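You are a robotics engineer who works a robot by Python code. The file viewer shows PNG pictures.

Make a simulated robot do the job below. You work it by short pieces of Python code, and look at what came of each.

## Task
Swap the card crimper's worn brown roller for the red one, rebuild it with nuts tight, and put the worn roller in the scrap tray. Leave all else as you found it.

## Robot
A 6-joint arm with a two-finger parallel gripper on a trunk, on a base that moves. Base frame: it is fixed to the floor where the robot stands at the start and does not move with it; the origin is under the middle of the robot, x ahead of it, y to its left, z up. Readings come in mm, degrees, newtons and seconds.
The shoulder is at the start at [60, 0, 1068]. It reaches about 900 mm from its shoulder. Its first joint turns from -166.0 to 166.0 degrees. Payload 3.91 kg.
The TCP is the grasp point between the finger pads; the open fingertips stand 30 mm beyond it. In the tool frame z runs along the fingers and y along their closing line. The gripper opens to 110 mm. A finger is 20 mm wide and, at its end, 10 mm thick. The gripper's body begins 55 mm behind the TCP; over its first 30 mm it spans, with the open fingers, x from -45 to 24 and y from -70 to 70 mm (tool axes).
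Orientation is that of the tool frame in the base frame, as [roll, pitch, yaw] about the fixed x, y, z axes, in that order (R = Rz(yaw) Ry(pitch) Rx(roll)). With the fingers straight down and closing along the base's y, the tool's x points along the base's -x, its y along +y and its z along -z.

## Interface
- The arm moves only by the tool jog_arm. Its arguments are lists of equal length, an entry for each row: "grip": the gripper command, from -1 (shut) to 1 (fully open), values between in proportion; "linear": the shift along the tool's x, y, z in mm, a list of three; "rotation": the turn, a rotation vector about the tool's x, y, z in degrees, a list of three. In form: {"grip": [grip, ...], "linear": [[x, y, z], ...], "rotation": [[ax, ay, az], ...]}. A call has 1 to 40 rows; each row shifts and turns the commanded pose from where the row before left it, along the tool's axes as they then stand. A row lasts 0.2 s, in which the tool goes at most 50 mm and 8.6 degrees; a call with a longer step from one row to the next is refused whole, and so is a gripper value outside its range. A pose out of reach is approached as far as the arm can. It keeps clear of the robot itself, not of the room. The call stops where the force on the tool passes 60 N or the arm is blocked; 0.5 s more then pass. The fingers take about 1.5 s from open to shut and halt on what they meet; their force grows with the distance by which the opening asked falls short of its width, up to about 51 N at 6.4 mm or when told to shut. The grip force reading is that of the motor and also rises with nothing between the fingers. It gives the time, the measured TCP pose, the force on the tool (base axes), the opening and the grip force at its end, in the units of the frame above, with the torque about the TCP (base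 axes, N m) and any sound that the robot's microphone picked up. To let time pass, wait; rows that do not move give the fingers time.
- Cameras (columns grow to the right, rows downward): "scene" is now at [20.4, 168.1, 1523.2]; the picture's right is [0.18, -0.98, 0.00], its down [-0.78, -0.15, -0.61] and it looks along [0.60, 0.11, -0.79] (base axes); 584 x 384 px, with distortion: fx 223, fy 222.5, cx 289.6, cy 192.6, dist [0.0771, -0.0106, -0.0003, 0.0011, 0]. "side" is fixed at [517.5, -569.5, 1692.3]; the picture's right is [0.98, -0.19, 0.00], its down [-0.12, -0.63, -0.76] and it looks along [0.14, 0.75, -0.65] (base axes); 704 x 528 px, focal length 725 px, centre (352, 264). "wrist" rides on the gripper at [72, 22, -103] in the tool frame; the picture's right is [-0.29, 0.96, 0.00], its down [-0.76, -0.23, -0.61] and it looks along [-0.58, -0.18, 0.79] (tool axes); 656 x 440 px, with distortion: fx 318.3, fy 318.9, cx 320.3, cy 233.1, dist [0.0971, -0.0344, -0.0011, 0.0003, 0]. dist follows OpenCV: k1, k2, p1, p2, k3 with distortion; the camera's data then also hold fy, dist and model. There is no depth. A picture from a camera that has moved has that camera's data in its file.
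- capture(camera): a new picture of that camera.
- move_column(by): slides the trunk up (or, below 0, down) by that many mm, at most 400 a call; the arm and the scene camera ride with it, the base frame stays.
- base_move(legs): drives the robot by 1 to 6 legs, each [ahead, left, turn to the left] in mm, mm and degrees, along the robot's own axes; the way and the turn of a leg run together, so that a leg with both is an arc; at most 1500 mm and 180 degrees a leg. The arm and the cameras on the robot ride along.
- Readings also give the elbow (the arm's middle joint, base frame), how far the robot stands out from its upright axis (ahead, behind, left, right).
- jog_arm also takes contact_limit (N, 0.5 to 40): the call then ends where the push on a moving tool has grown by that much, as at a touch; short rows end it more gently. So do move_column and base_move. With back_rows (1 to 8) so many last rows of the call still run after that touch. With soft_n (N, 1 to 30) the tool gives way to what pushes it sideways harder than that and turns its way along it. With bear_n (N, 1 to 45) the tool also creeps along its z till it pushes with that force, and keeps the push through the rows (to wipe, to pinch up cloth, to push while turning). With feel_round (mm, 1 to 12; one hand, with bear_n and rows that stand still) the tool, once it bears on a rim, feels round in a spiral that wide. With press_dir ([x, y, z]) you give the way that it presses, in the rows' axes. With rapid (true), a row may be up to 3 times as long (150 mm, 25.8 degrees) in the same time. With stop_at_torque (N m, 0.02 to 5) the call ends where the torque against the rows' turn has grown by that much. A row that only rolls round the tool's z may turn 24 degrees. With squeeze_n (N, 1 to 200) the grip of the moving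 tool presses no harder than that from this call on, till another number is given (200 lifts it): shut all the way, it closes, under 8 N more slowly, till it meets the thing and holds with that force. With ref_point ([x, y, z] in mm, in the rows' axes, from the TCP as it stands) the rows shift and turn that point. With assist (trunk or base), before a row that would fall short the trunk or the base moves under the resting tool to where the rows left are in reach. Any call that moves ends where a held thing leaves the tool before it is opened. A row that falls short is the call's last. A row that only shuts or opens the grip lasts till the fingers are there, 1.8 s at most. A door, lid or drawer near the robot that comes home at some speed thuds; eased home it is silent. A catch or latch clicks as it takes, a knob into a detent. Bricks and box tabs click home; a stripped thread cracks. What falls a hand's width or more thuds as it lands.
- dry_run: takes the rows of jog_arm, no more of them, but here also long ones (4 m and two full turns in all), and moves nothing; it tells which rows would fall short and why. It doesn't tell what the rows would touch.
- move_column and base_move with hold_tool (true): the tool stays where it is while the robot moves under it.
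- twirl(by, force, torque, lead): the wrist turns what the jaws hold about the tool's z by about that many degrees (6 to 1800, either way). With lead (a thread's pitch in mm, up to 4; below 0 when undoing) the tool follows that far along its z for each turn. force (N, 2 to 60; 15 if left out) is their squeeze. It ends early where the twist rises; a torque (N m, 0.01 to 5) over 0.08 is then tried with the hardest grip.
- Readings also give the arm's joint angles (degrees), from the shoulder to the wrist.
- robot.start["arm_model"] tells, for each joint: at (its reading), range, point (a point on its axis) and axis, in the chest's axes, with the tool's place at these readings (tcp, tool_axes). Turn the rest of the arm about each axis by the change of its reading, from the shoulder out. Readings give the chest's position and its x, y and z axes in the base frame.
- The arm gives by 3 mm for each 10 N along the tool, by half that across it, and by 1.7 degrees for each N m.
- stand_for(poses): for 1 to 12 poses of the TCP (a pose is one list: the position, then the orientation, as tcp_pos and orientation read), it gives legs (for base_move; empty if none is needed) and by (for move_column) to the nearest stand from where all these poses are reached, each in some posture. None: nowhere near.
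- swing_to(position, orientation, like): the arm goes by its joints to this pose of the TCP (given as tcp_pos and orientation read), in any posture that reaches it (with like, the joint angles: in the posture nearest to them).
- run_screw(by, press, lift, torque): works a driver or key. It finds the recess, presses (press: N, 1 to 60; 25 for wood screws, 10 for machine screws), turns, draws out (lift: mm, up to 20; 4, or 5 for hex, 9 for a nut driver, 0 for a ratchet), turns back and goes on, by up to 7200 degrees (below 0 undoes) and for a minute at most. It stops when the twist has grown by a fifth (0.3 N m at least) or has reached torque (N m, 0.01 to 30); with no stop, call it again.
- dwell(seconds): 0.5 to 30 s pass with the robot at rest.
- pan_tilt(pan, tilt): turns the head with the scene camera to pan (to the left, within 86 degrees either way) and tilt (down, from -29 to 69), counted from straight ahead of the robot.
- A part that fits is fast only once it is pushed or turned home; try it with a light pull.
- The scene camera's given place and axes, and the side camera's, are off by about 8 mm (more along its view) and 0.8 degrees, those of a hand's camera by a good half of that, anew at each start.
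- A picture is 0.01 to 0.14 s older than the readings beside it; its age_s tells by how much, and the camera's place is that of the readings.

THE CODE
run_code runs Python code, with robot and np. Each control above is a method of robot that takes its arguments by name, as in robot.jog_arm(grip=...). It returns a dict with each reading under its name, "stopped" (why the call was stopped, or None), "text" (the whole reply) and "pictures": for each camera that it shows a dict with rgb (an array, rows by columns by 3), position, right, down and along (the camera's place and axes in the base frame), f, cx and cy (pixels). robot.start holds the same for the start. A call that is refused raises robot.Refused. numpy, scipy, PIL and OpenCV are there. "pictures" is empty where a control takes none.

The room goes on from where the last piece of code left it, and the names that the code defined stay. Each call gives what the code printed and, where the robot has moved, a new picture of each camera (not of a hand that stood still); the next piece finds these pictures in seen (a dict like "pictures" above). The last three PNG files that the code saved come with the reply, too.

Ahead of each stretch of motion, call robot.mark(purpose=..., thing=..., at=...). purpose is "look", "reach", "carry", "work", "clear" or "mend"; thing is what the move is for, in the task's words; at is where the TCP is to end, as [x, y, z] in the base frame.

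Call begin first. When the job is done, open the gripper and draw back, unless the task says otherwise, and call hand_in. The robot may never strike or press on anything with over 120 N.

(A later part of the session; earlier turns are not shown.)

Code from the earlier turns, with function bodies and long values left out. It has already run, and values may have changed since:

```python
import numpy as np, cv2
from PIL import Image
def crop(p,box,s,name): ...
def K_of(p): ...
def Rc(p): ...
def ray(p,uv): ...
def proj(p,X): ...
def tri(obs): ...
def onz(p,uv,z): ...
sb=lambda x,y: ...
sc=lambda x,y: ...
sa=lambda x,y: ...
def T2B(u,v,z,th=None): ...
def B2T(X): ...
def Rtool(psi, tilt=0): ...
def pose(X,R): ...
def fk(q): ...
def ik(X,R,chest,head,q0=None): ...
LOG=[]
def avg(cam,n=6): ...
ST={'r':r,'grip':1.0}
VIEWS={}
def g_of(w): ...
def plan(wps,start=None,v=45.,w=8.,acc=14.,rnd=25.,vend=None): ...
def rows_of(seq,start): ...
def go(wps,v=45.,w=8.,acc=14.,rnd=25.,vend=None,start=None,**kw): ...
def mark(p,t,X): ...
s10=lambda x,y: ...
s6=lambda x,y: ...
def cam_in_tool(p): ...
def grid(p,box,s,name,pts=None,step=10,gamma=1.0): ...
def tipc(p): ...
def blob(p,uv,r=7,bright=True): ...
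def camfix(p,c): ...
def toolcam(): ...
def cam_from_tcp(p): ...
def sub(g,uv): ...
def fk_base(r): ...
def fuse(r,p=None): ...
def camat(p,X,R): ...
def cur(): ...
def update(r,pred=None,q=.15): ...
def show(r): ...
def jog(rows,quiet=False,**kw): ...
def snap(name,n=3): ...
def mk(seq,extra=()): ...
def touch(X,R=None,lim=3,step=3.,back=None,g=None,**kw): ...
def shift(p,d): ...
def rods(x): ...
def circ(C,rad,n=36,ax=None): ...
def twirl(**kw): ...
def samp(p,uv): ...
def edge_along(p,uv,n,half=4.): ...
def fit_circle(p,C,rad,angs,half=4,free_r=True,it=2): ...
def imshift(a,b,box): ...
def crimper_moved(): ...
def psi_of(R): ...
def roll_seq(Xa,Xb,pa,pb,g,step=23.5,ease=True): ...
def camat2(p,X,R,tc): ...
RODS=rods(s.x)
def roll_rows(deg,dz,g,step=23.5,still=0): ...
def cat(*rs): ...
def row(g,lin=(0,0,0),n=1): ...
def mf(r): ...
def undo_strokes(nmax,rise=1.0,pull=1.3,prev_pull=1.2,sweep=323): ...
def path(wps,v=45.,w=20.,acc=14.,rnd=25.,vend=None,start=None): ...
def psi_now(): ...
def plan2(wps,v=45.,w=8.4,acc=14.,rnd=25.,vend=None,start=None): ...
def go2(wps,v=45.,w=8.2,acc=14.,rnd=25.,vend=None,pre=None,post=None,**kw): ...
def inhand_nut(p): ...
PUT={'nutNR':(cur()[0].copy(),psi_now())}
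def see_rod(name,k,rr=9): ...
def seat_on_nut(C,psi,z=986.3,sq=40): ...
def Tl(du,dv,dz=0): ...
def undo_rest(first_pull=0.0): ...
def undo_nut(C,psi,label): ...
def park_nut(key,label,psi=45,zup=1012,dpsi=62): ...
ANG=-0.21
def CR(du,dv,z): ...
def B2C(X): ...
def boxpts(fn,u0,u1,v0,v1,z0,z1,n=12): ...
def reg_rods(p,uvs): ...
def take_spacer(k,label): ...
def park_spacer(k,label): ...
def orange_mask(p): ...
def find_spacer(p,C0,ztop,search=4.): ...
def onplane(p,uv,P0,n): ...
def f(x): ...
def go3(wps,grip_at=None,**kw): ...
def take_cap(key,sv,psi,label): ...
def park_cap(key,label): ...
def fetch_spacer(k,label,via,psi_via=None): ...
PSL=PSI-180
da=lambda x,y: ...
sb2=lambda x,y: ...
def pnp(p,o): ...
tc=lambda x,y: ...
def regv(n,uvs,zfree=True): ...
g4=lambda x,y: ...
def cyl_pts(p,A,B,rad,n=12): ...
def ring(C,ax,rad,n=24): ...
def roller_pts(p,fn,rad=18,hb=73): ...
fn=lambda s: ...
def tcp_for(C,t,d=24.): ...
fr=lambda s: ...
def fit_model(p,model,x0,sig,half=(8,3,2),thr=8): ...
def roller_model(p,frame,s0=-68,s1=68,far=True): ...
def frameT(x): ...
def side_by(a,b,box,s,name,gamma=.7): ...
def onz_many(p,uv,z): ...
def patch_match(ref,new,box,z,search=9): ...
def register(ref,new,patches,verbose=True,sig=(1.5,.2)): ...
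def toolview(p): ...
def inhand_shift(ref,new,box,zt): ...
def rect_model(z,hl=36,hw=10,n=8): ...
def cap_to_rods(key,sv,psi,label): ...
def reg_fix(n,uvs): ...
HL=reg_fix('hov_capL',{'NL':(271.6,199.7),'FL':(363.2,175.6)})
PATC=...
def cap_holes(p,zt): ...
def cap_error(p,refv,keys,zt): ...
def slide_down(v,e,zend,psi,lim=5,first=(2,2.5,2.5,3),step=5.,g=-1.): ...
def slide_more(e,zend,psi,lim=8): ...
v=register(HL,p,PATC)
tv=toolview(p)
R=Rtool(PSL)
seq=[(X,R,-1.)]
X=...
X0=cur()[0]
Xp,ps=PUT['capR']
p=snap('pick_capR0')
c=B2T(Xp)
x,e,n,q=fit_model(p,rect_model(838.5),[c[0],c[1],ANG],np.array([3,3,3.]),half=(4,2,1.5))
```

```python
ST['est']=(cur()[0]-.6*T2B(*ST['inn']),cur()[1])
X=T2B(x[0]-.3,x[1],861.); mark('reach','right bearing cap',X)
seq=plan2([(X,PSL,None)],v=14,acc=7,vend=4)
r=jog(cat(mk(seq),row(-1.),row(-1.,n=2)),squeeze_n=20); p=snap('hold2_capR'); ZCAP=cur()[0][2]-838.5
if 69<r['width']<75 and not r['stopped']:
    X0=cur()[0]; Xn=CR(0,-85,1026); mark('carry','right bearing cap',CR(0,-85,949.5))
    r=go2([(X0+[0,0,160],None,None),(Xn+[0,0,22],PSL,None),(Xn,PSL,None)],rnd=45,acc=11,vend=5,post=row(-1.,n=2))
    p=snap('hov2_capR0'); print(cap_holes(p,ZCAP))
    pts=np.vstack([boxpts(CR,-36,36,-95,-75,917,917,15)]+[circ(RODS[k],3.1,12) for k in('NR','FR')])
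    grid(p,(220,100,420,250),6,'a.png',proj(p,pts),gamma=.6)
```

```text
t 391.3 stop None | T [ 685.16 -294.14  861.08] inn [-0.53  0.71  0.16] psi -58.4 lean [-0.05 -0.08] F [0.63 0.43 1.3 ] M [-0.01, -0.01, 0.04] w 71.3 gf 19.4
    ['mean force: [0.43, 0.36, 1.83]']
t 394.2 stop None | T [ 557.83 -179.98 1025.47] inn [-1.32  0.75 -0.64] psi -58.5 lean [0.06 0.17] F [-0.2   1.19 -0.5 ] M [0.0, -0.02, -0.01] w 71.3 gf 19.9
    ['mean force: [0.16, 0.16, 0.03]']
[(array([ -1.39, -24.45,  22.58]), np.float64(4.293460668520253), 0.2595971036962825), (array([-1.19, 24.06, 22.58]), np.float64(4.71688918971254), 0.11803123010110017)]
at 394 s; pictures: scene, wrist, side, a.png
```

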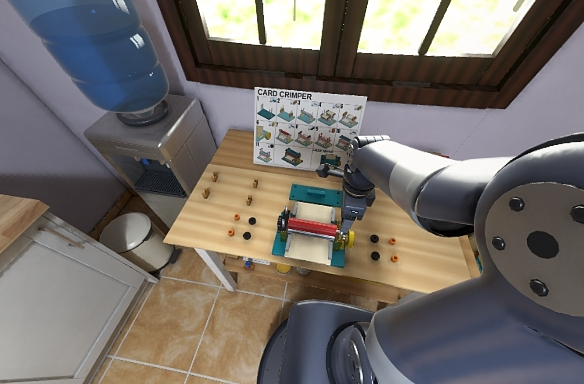

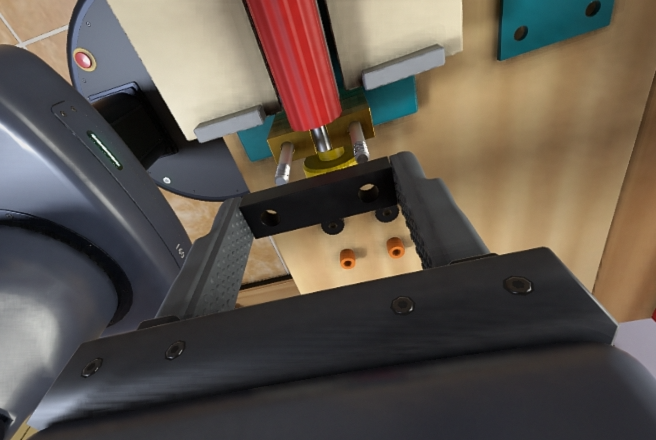

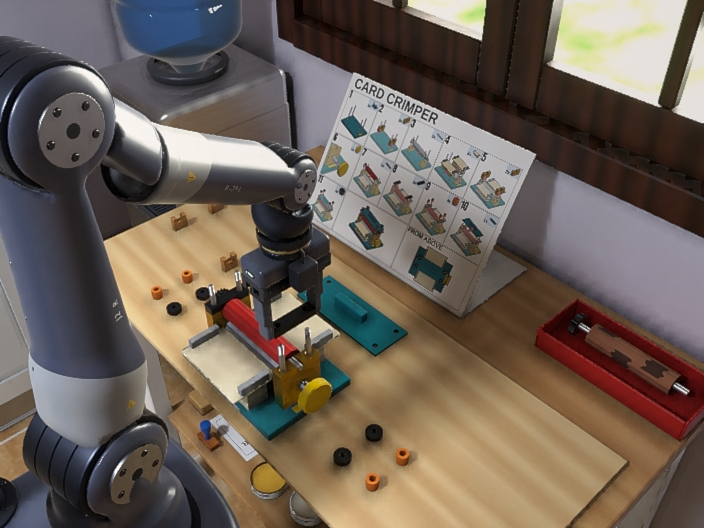

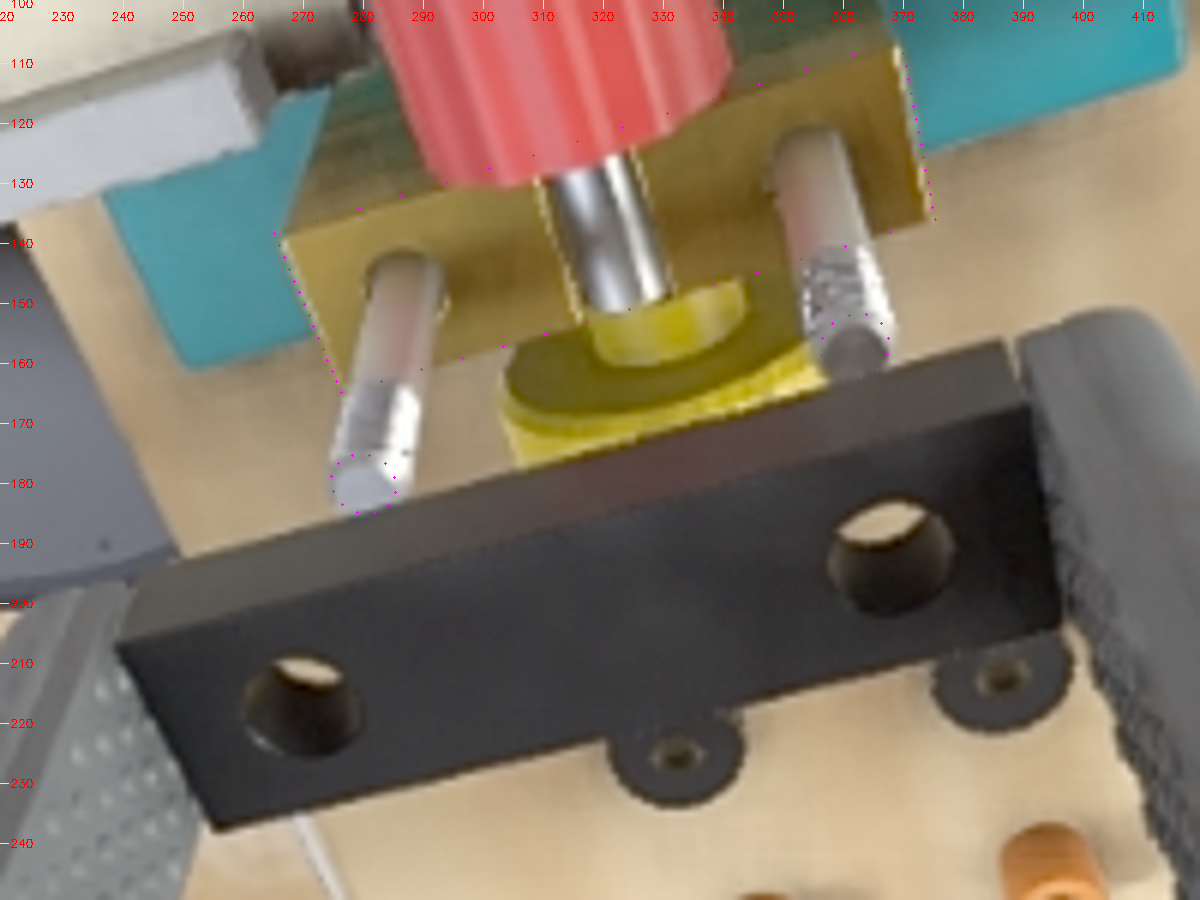

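```python
HR2=reg_fix('hov2_capR0',{'NR':(280.6,180.8),'FR':(361.8,158.5)}); print(B2T(HR2['X']))
ST['est']=(HR2['X']-.3*T2B(*ST['inn']),cur()[1])
HOLE=np.array([-1.3,-.1,0]); X=CR(0,-85,1002)-Rtool(PSL).apply(HOLE)
r=go2([(X,PSL,None)],v=10,acc=6,vend=3)
p=snap('hov2_capR1')
PATR=[((190,112,225,145),903),((245,98,270,128),903),((425,38,470,72),895),((358,66,385,95),903),((260,128,283,150),917),((357,100,380,125),917),((395,95,425,122),842.6)]
v=register(HR2,p,PATR); E=[RODS[k]-(v['X']+v['R'].apply(HOLE+[0,s_*24,22.5])) for k,s_ in(('NR',-1),('FR',1))]; print([B2T(e) for e in E],B2T(v['X']))
grid(v,(220,100,420,250),6,'a.png',proj(v,pts),gamma=.6)
```

```text
[ 557.87 -179.39 1025.47]
t 395.5 stop None | T [ 559.17 -178.8  1001.42] inn [ 0.3   1.   -1.19] psi -58.1 lean [ 0.02 -0.13] F [ 0.82 -0.39 -0.1 ] M [-0.01, 0.0, -0.03] w 71.3 gf 19.5
reg [ 0.24 -0.63  0.4 ] [-0.09 -0.04  0.12] cc [0.92, 0.97, 0.93, 0.96, 0.97, 0.86, 0.98] res 1.49820104726777
[array([ -0.43,   0.37, -14.07]), array([ -0.35,   0.15, -14.07])] [ 559.41 -179.44 1001.82]
at 395 s; pictures: scene, wrist, side, a.png
```

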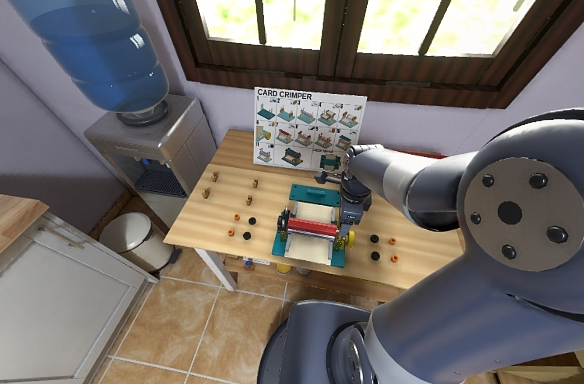

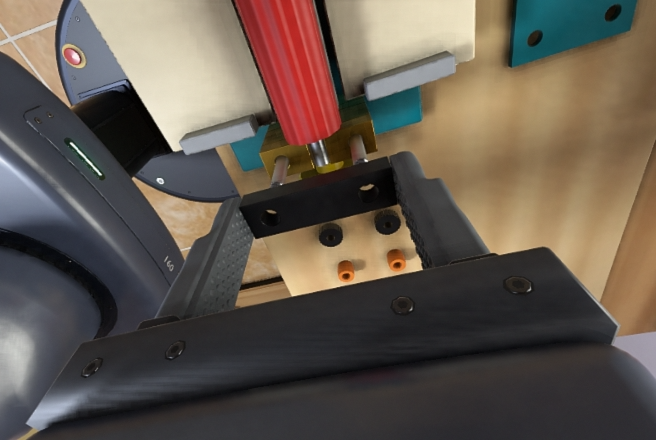

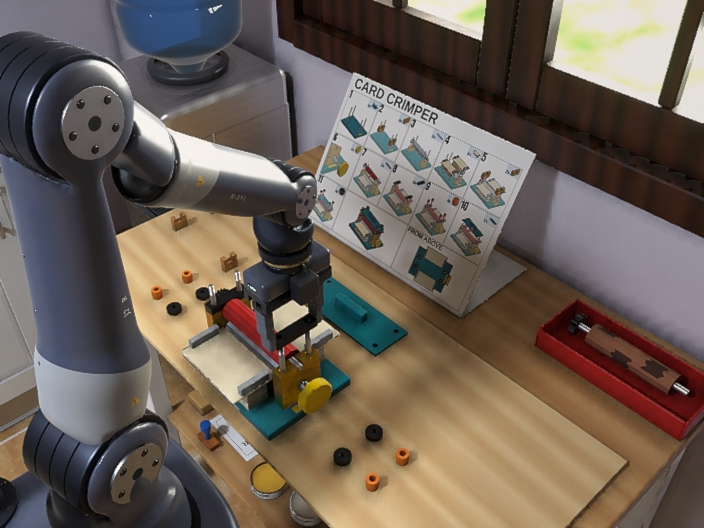

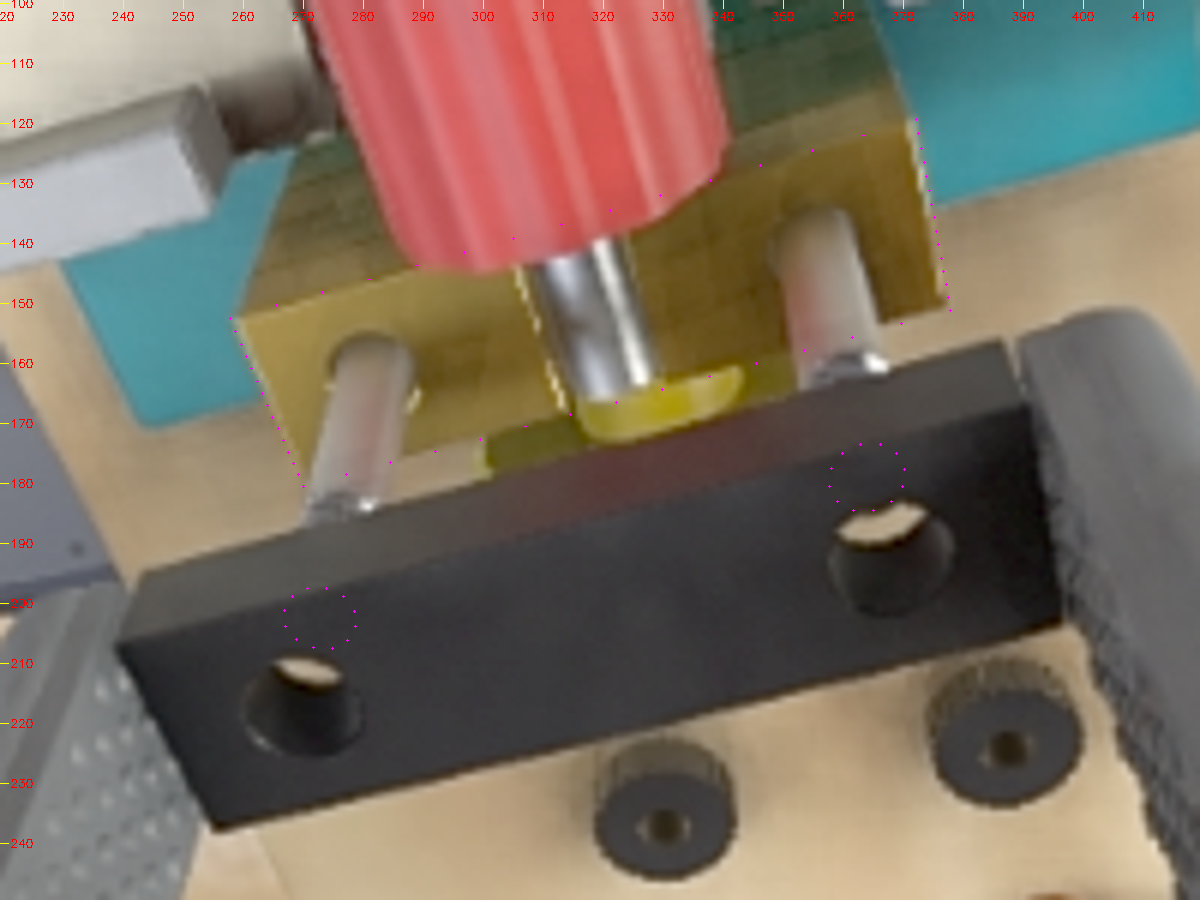

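```python
r=slide_down(v,np.mean(E,0)*.7,986,PSL,lim=6,first=(2,2.5,2.5,3))
p=snap('mid_capR'); v=register(HR2,p,PATR); E=[RODS[k]-(v['X']+v['R'].apply(HOLE+[0,s_*24,22.5])) for k,s_ in(('NR',-1),('FR',1))]; print([B2T(e) for e in E],B2T(v['X']))
grid(v,(250,175,390,240),9,'a.png',None,gamma=.5)
```

```text
t 396.7 stop stopped in row 4: the force on the tool changed by as much as was asked; the commanded pose now lies on the row's line, as far along as the tool got | T [ 559.35 -177.78  999.06] inn None psi -57.9 lean [0.03 0.21] F [0.86 0.05 1.2 ] M [0.01, -0.03, -0.01] w 71.3 gf 19.8
    ["stopped in row 4: the force on the tool changed by as much as was asked; the commanded pose now lies on the row's line, as far along as the tool got"]
reg [-0.25 -1.25  0.05] [-0.08 -0.    0.04] cc [0.9, 0.95, 0.93, 0.95, 0.97, 0.87, 0.98] res 1.3950774053766397
[array([ -0.12,  -0.16, -11.37]), array([ -0.05,  -0.41, -11.35])] [ 559.11 -179.03  999.12]
at 397 s; pictures: scene, wrist, side, a.png
```

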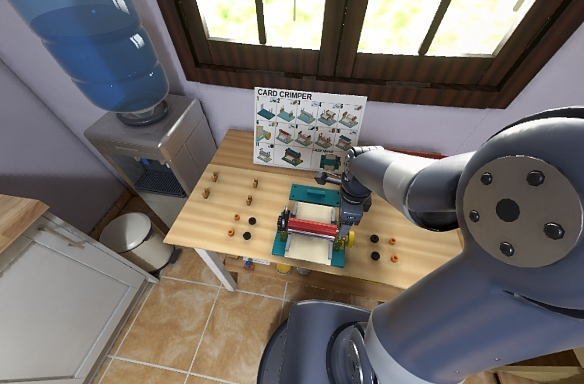

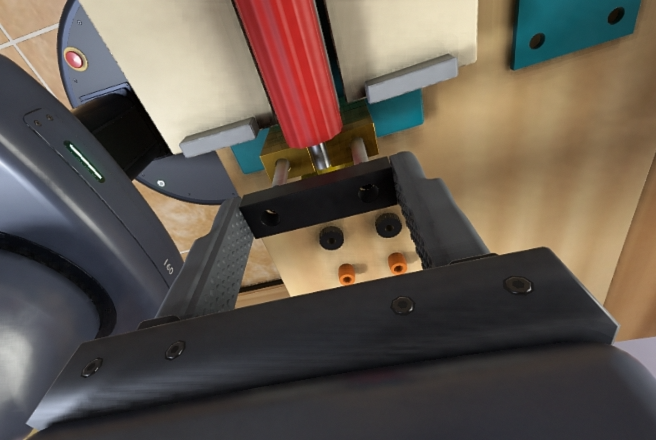

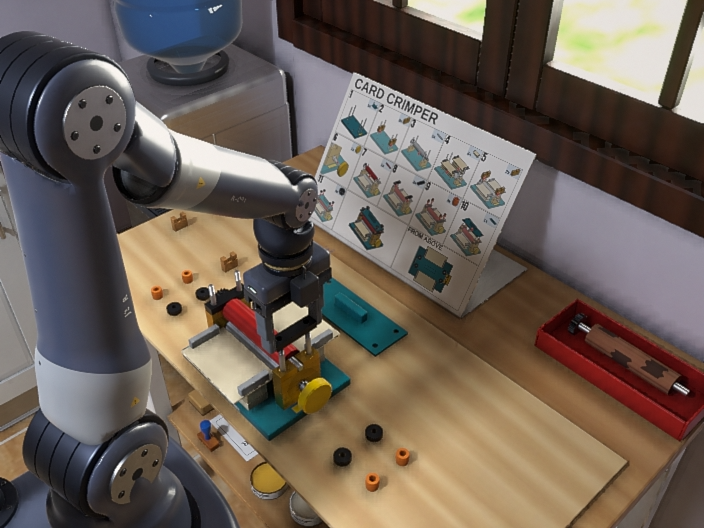

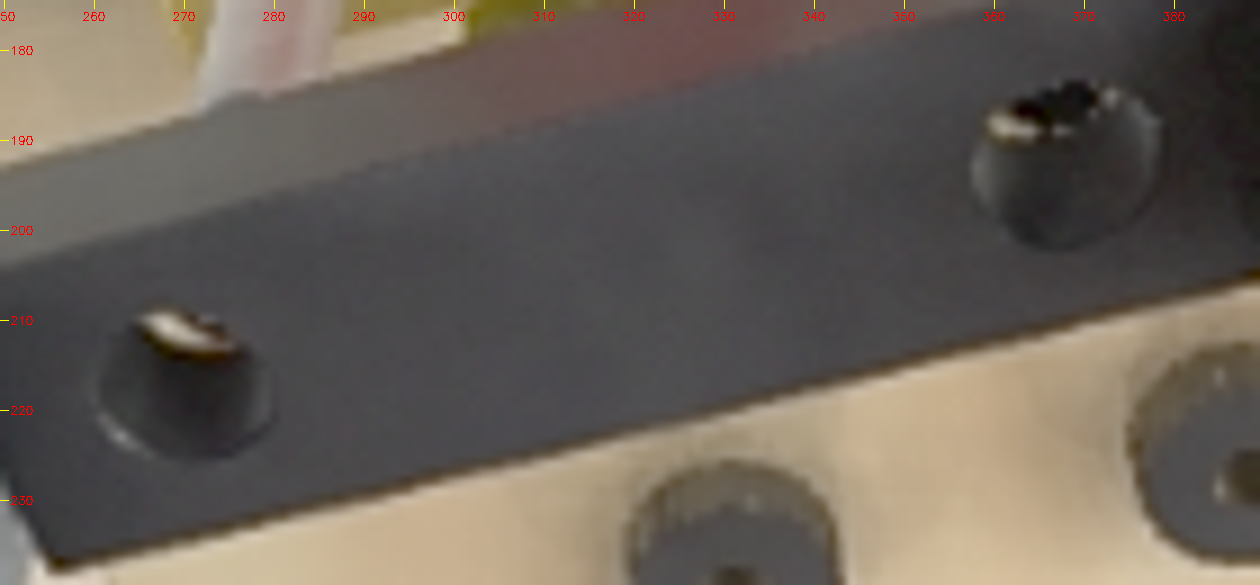

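```python
p=snap('mid_capR',6); v=register(HR2,p,PATR)
def tcirc(v,c,rad,n=40): 
    t=np.linspace(0,2*np.pi,n,endpoint=False); return v['X']+v['R'].apply(np.array(c)+rad*np.c_[np.cos(t),np.sin(t),0*t])
pts2=np.vstack([tcirc(v,[-1.3,s_*24-.1,z],4.7) for s_ in(-1,1) for z in(22.5,32.5)]+[circ(RODS[k],3.1,30) for k in('NR','FR')])
grid(v,(255,198,287,230),20,'t1.png',proj(v,pts2),5,gamma=.45); grid(v,(352,173,384,205),20,'t2.png',proj(v,pts2),5,gamma=.45)
Image.fromarray(np.hstack([np.array(Image.open('t1.png')),np.array(Image.open('t2.png'))])).save('a.png'); import os; os.remove('t1.png'); os.remove('t2.png')
d=avg('side',6); crop(d,(255,290,335,380),12,'b.png')
print(LOG[-1])
```

```text
reg [-0.25 -1.25  0.05] [-0.09 -0.    0.04] cc [0.9, 0.95, 0.93, 0.95, 0.97, 0.87, 0.98] res 1.4160553770357753
time_s: 396.7
tcp_pos: [568.3, 146.3, 999.3]
orientation: [-180.0, -0.2, 122.1]
ft_force: [0.7, 0.5, 1.2]
moment: [0.01, -0.03, -0.01]
width: 71.3
grasp_force: 19.8
joint angles: [-12.6, 14.5, 0.0, 112.0, 0.2, 53.4, 102.2]
elbow: [385.5, -31.4, 1425.0]
joints allow a turn about the tool's z of: [70.0, -270.0]
trunk travel left (down, up): [-509.0, 81.0]
robot x, y, heading: [292.8, -106.3, 31.7]
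stands out: [423.0, 296.0, 296.0, 296.0]
chest position: [294.1, -107.5, 1068.4]
chest axes: [[0.8497, 0.5273, -0.0003], [-0.5273, 0.8497, -0.0006], [-0.0001, 0.0007, 1.0]]
head pan, tilt: [10.6, 52.4]
stopped in row 4: the force on the tool changed by as much as was asked; the commanded pose now lies on the row's line, as far along as the tool got
at 397 s; pictures: a.png, b.png
```

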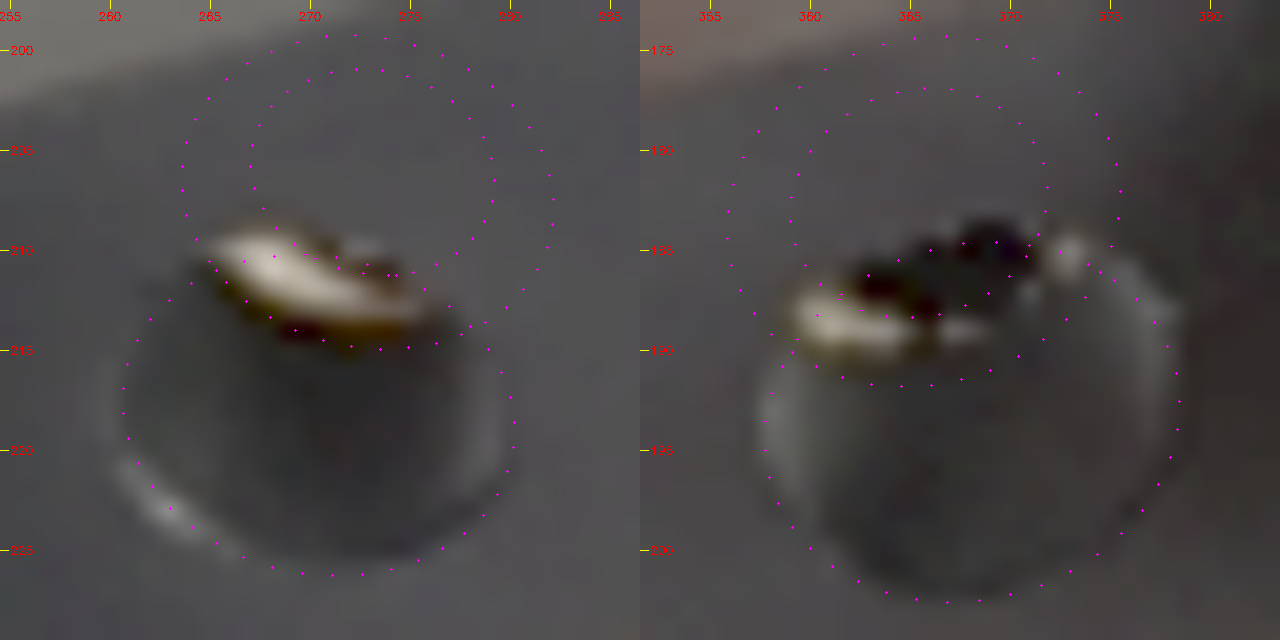

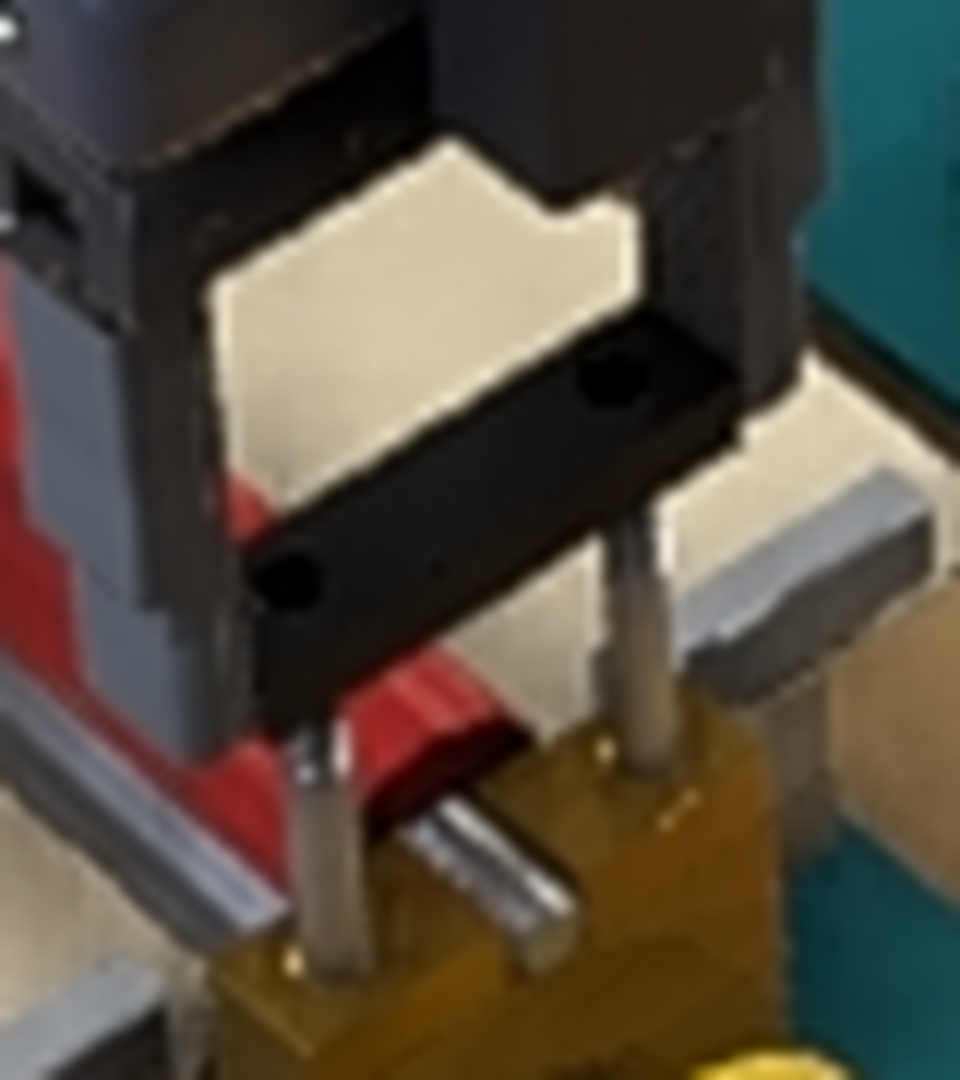

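```python
X=cur()[0]+T2B(-.05,-.15,.6); R=Rtool(-58.45); seq=[(X,R,-1.)]
for s_ in[1,1.5,2,3,3,3]: X=X-[0,0,s_]; seq.append((X,R,-1.))
r=jog(cat(mk(seq),row(-1.,n=2)),contact_limit=7)
p=snap('mid_capR'); v=register(HR2,p,PATR); E=[RODS[k]-(v['X']+v['R'].apply(HOLE+[0,s_*24,22.5])) for k,s_ in(('NR',-1),('FR',1))]; print([B2T(e) for e in E],B2T(v['X']),psi_of(v['R']))
grid(v,(250,175,390,240),9,'a.png',None,gamma=.5)
```

```text
t 398.6 stop None | T [ 558.69 -178.47  986.02] inn [-1.16 -1.02 -0.27] psi -58.6 lean [-0.06 -0.06] F [ 0.19 -1.77 -0.1 ] M [-0.03, 0.0, 0.01] w 71.3 gf 19.1
    ['mean force: [0.94, -1.13, 0.19]']
reg [-0.16 -1.43  0.81] [-0.09 -0.01 -0.12] cc [0.85, 0.95, 0.9, 0.97, 0.94, 0.79, 0.98] res 1.2534525480676282
[array([0.51, 0.48, 0.88]), array([0.58, 0.91, 0.96])] [ 558.53 -179.91  986.83] -58.72829336163895
at 399 s; pictures: scene, wrist, side, a.png
```

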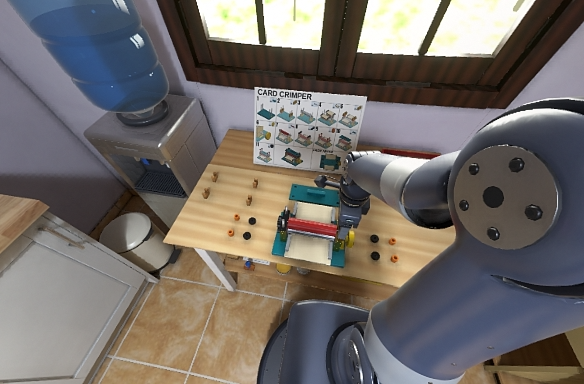

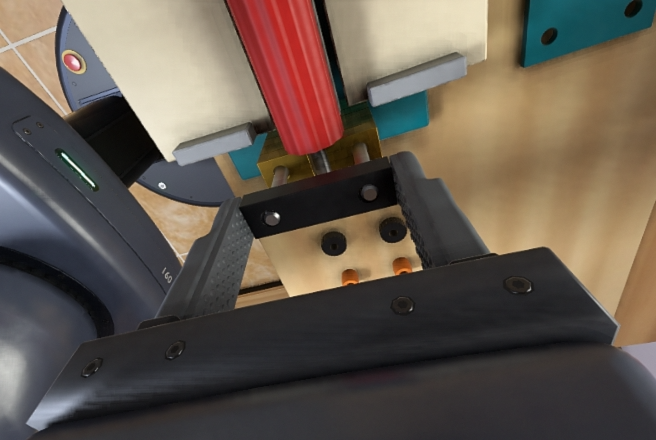

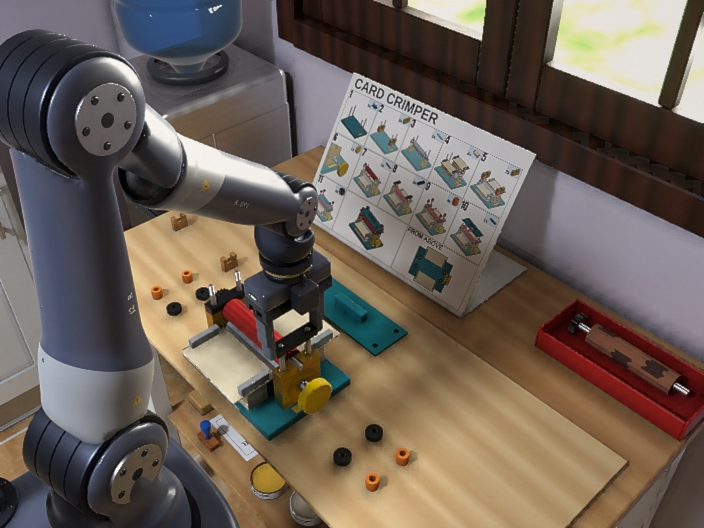

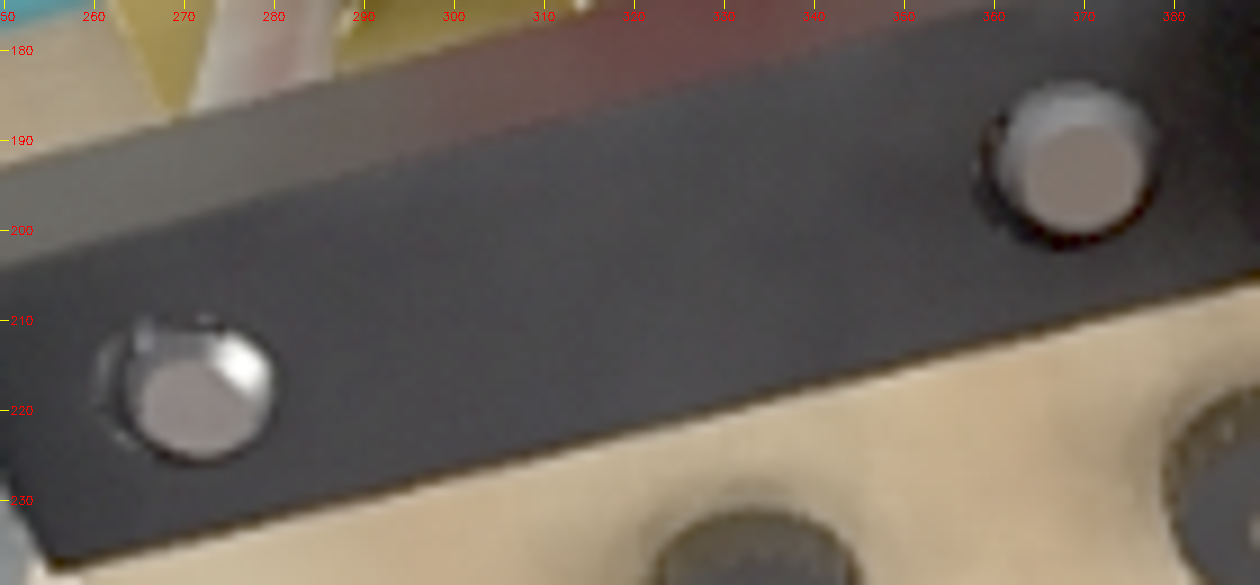

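```python
X=cur()[0]+T2B(.55,-.3,-.8); R=Rtool(-58.55); seq=[(X,R,-1.)]
for s_ in[1.5,2,2.5,4,5,5,5,5,3,2.5,2.5,2]: X=X-[0,0,s_]; seq.append((X,R,-1.))
r=jog(mk(seq),contact_limit=8)
p=snap('seat_capR'); grid(p,(200,100,440,290),4,'a.png',None,gamma=.6)
```

```text
t 400.3 stop stopped in row 6: the force on the tool changed by as much as was asked; the commanded pose now lies on the row's line, as far along as the tool got | T [ 559.47 -179.31  981.31] inn None psi -58.8 lean [ 0.01 -0.11] F [ 0.37 -1.29  1.  ] M [-0.07, -0.02, 0.04] w 71.3 gf 19.7
    ["stopped in row 6: the force on the tool changed by as much as was asked; the commanded pose now lies on the row's line, as far along as the tool got"]
at 400 s; pictures: scene, wrist, side, a.png
```

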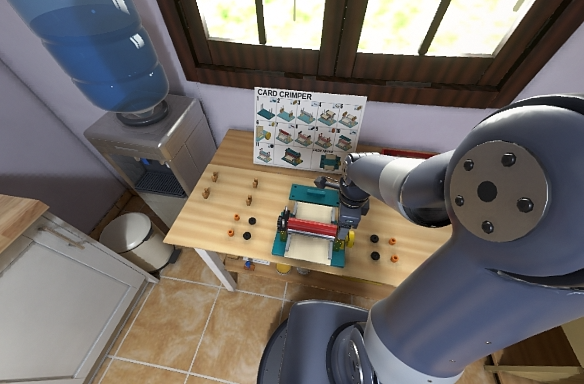

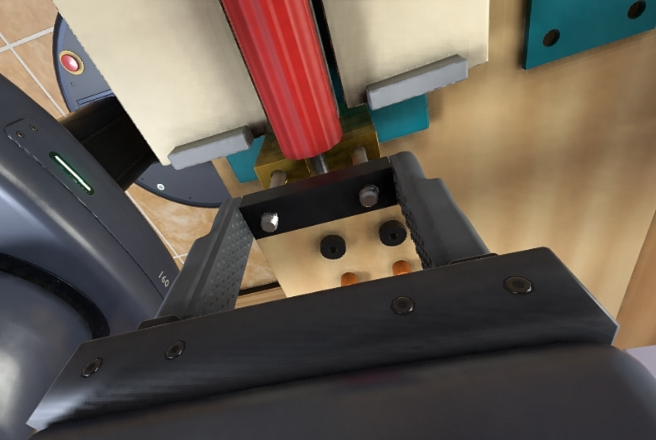

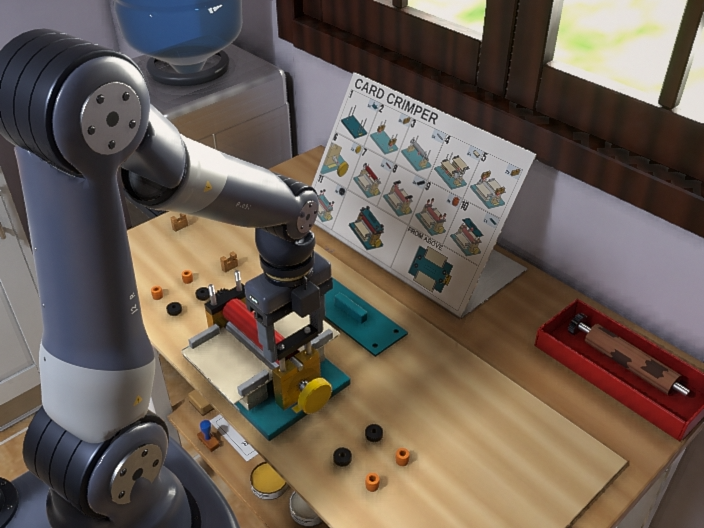

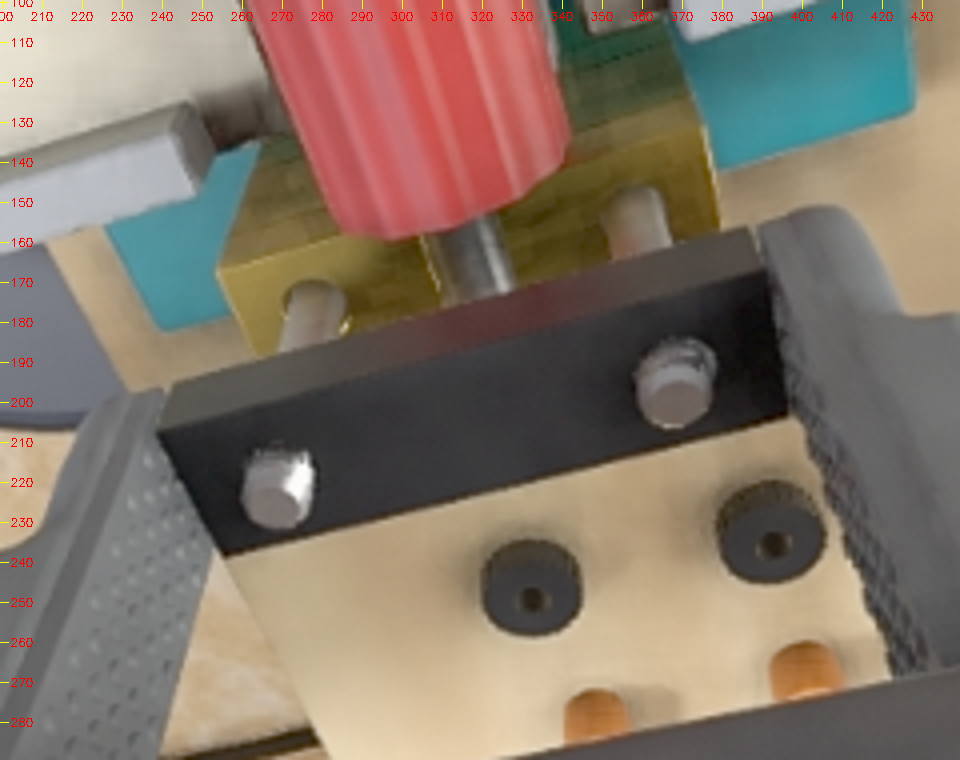

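```python
X=cur()[0]+T2B(0,-.7,.7); R=Rtool(-58.3); seq=[(X,R,-1.),(X,R,-1.)]
for s_ in[1,1.5,2,3,5,5,5,4,3,2.5,2.5,2]: X=X-[0,0,s_]; seq.append((X,R,-1.))
r=jog(mk(seq),contact_limit=8)
p=snap('seat_capR'); grid(p,(200,100,440,290),4,'a.png',None,gamma=.6)
```

```text
t 403.8 stop stopped in row 14: the force on the tool changed by as much as was asked; the commanded pose now lies on the row's line, as far along as the tool got | T [ 558.86 -179.77  949.42] inn None psi -58.2 lean [ 0.05 -0.13] F [-2.42  1.98  2.4 ] M [0.07, -0.06, 0.02] w 71.3 gf 19.6
    ["stopped in row 14: the force on the tool changed by as much as was asked; the commanded pose now lies on the row's line, as far along as the tool got"]
at 404 s; pictures: scene, wrist, side, a.png
```

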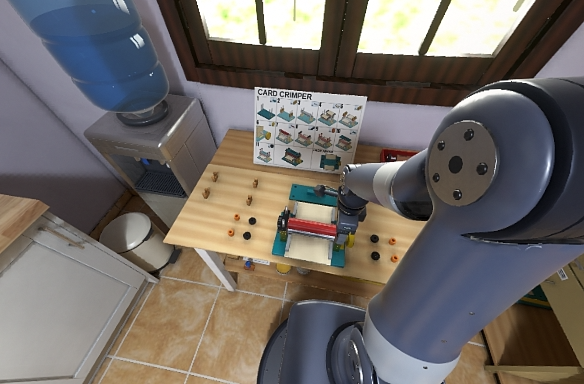

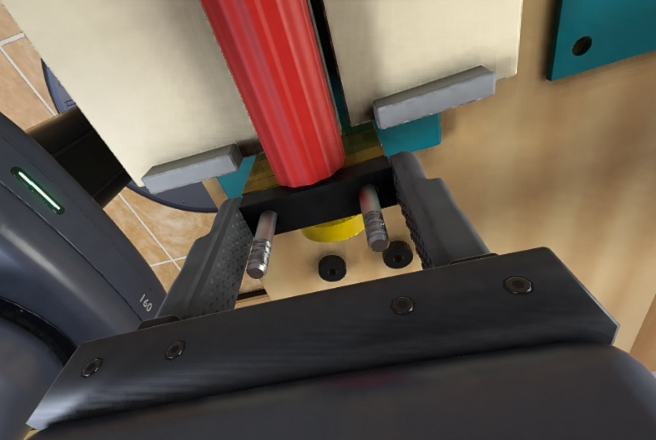

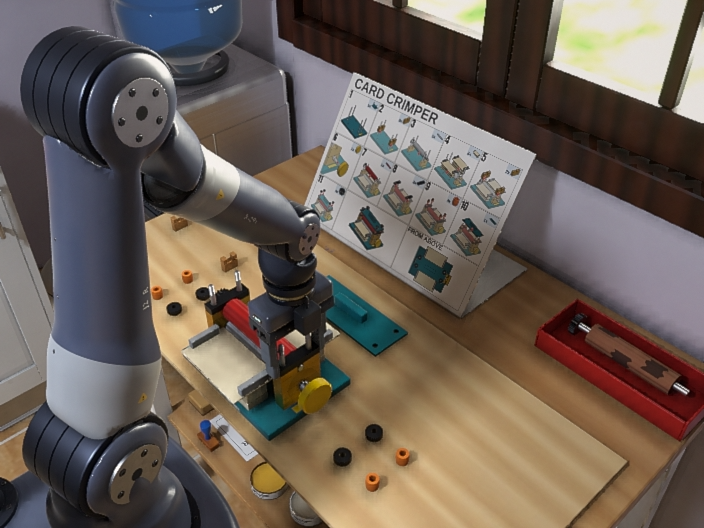

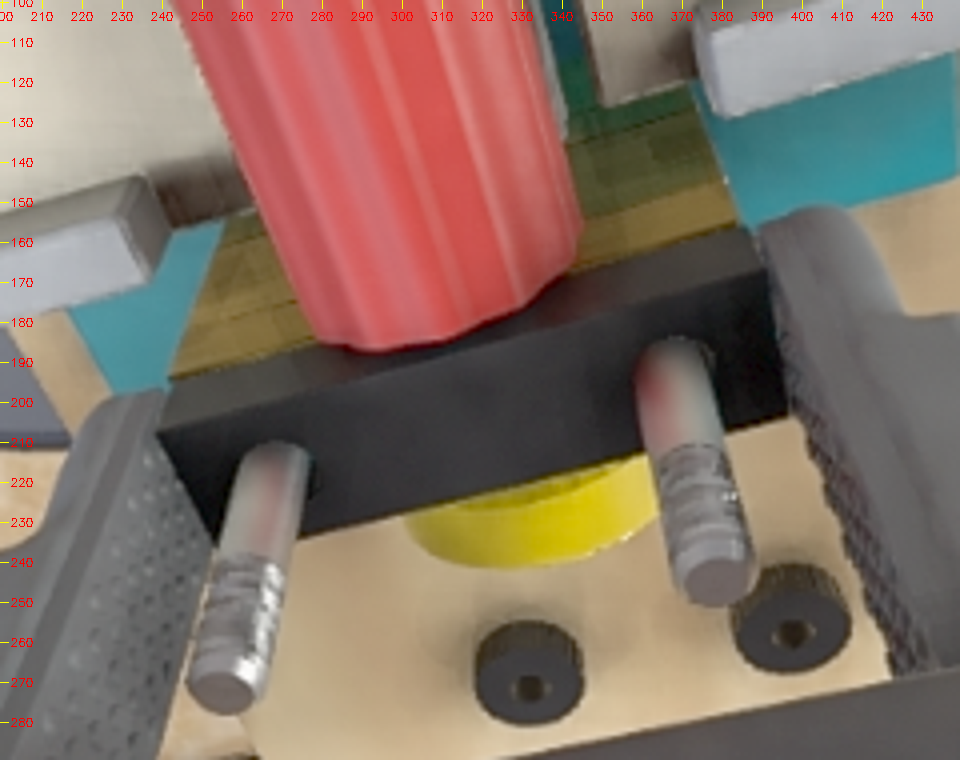

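```python
def settle_est(k=.6):
    if ST.get('inn') is not None: ST['est']=(cur()[0]-k*T2B(*ST['inn']),cur()[1])
def find_ring(p,C0,ztop,search=4.):
    C,rad,e,sc_=find_spacer(p,C0,ztop,search)
    C,rad,e=fit_circle(p,C,9,np.arange(-100,101,5),half=2.5); return C,rad,e,sc_
def goto_spacer(k,label,up,via,psi_via=None):
    X0=cur()[0]; Xp,ps=PUT['sp'+k]; mark('reach',label,Xp)
    r=go2([(X0+[0,0,up],None,None),(via,psi_via,g_of(31) if ST['r']['width']>40 else None),(Xp+[0,0,90],32,None),(Xp+[0,0,32],32,None)],rnd=35,vend=6)
    p=snap('pick_sp'+k); C,rad,e,sc_=find_ring(p,Xp,848.5,5); print('spacer',B2T(C),B2T(Xp),rad,e,sc_)
    grid(p,(240,110,400,250),5,'a.png',proj(p,circ(C,9)),gamma=.7)
    return C,(abs(rad-9)<.5 and e<.2 and sc_>4 and 27<r['width']<40)
X0=cur()[0]; mark('clear','right bearing cap',X0+[0,0,60])
r=jog(row(g_of(85)),quiet=True); p=snap('rel_capR')
C,ok=goto_spacer('FR','far right spacer',65,T2B(585,-320,1010),0); print(ok)
```

```text
t 408.1 stop None | T [ 594.57 -362.07  896.66] inn [-1.16 -0.3  -0.75] psi 32.2 lean [-0.11  0.36] F [ 0.2  -0.24 -0.7 ] M [0.03, 0.02, -0.03] w 31.1 gf 0.1
spacer [ 594.41 -361.97  848.5 ] [ 595.65 -361.79  865.36] 8.747524242150439 0.05886706769719119 11.250558732747113
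True
at 408 s; pictures: scene, wrist, side, a.png
```

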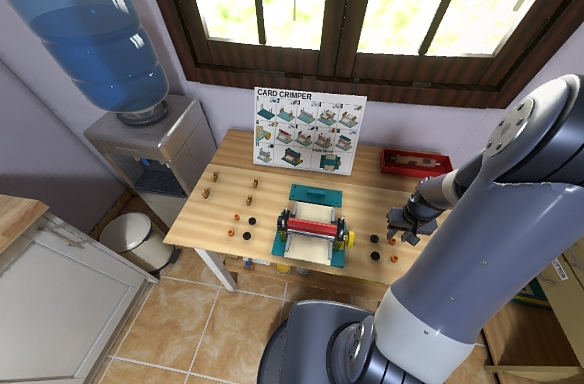

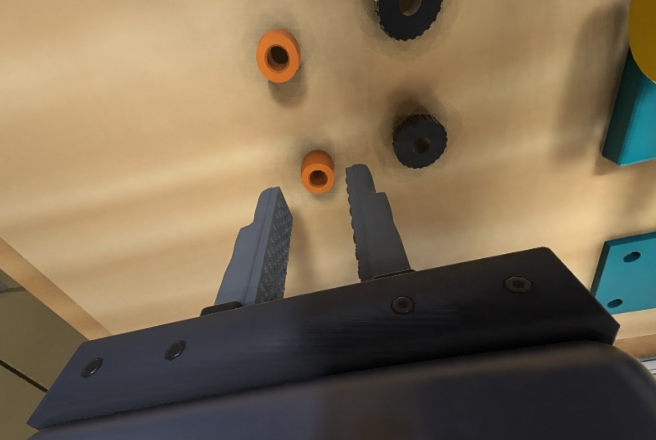

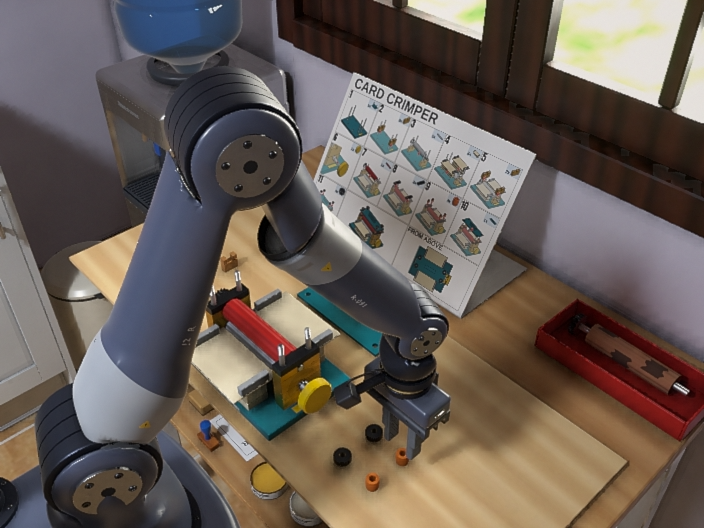

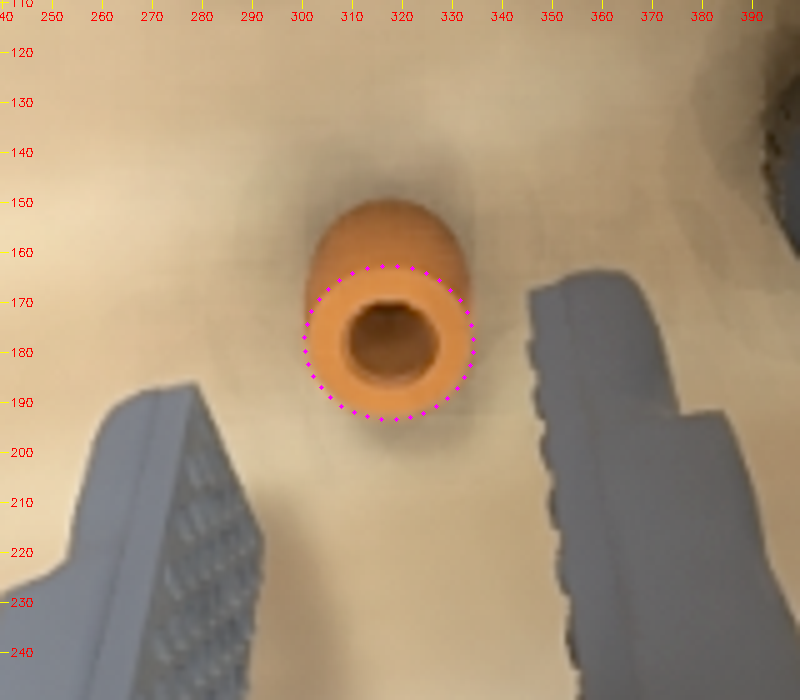

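```python
def inhand_ring(p,zt):
    tv=toolview(p); C,rad,e=fit_circle(tv,[0,0,-zt],4.8,np.arange(0,360,10),half=5,it=3); return np.array([C[0],-C[1],zt]),rad,e
def grab_spacer(k,label,C):
    settle_est(); X=np.r_[C[:2],865.]; mark('reach',label,X)
    seq=plan2([(X,32,None)],v=14,acc=7,vend=4)
    r=jog(cat(mk(seq),row(-1.),row(-1.,n=2)),squeeze_n=14); p=snap('hold2_sp'+k); zt=cur()[0][2]-848.5
    if r['stopped'] or not 16<r['width']<21: return None
    H,rad,e=inhand_ring(p,zt); print('in hand',H,rad,e)
    X0=cur()[0]; Xn=np.r_[RODS[k][:2],1031.]-Rtool(32).apply([H[0],H[1],0]); mark('carry',label,np.r_[Xn[:2],963.5])
    r=go2([(X0+[0,0,165],None,None),(Xn+[0,0,22],32,None),(Xn,32,None)],rnd=45,acc=11,vend=5)
    p=snap('hov2_sp'+k); H2,rad,e=inhand_ring(p,zt); print('in hand',H2,rad,e)
    sv=-85 if k[1]=='R' else 85
    pts=np.vstack([boxpts(CR,-36,36,sv-10,sv+10,927,927,15)]+[circ(RODS[q],3.1,12) for q in RODS]+[tcirc(p,H2,4.8,20)])
    grid(p,(250,20 if k[0]=='F' else 110,390,240),5,'a.png',proj(p,pts),gamma=.6); return H2
H=grab_spacer('FR','far right spacer',C)
```

```text
t 411.4 stop None | T [ 594.38 -362.    865.5 ] inn [-0.05 -0.06  0.95] psi 31.9 lean [ 0.15 -0.08] F [-1.09 -0.61  4.5 ] M [-0.07, 0.03, 0.0] w 19.1 gf 12.5
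    ['mean force: [-0.43, -0.2, 1.5]']
in hand [ 0.15  0.87 17.  ] 4.970074477448748 0.07984505505005046
t 414.3 stop None | T [ 582.59 -179.61 1028.31] inn [-0.52  1.91 -2.69] psi 31.9 lean [-0.31 -0.26] F [ 0.05 -0.86  0.1 ] M [-0.01, 0.02, 0.01] w 19.1 gf 12.3
in hand [ 0.01  0.83 17.  ] 4.931266147519946 0.11761489985132911
at 414 s; pictures: scene, wrist, side, a.png
```

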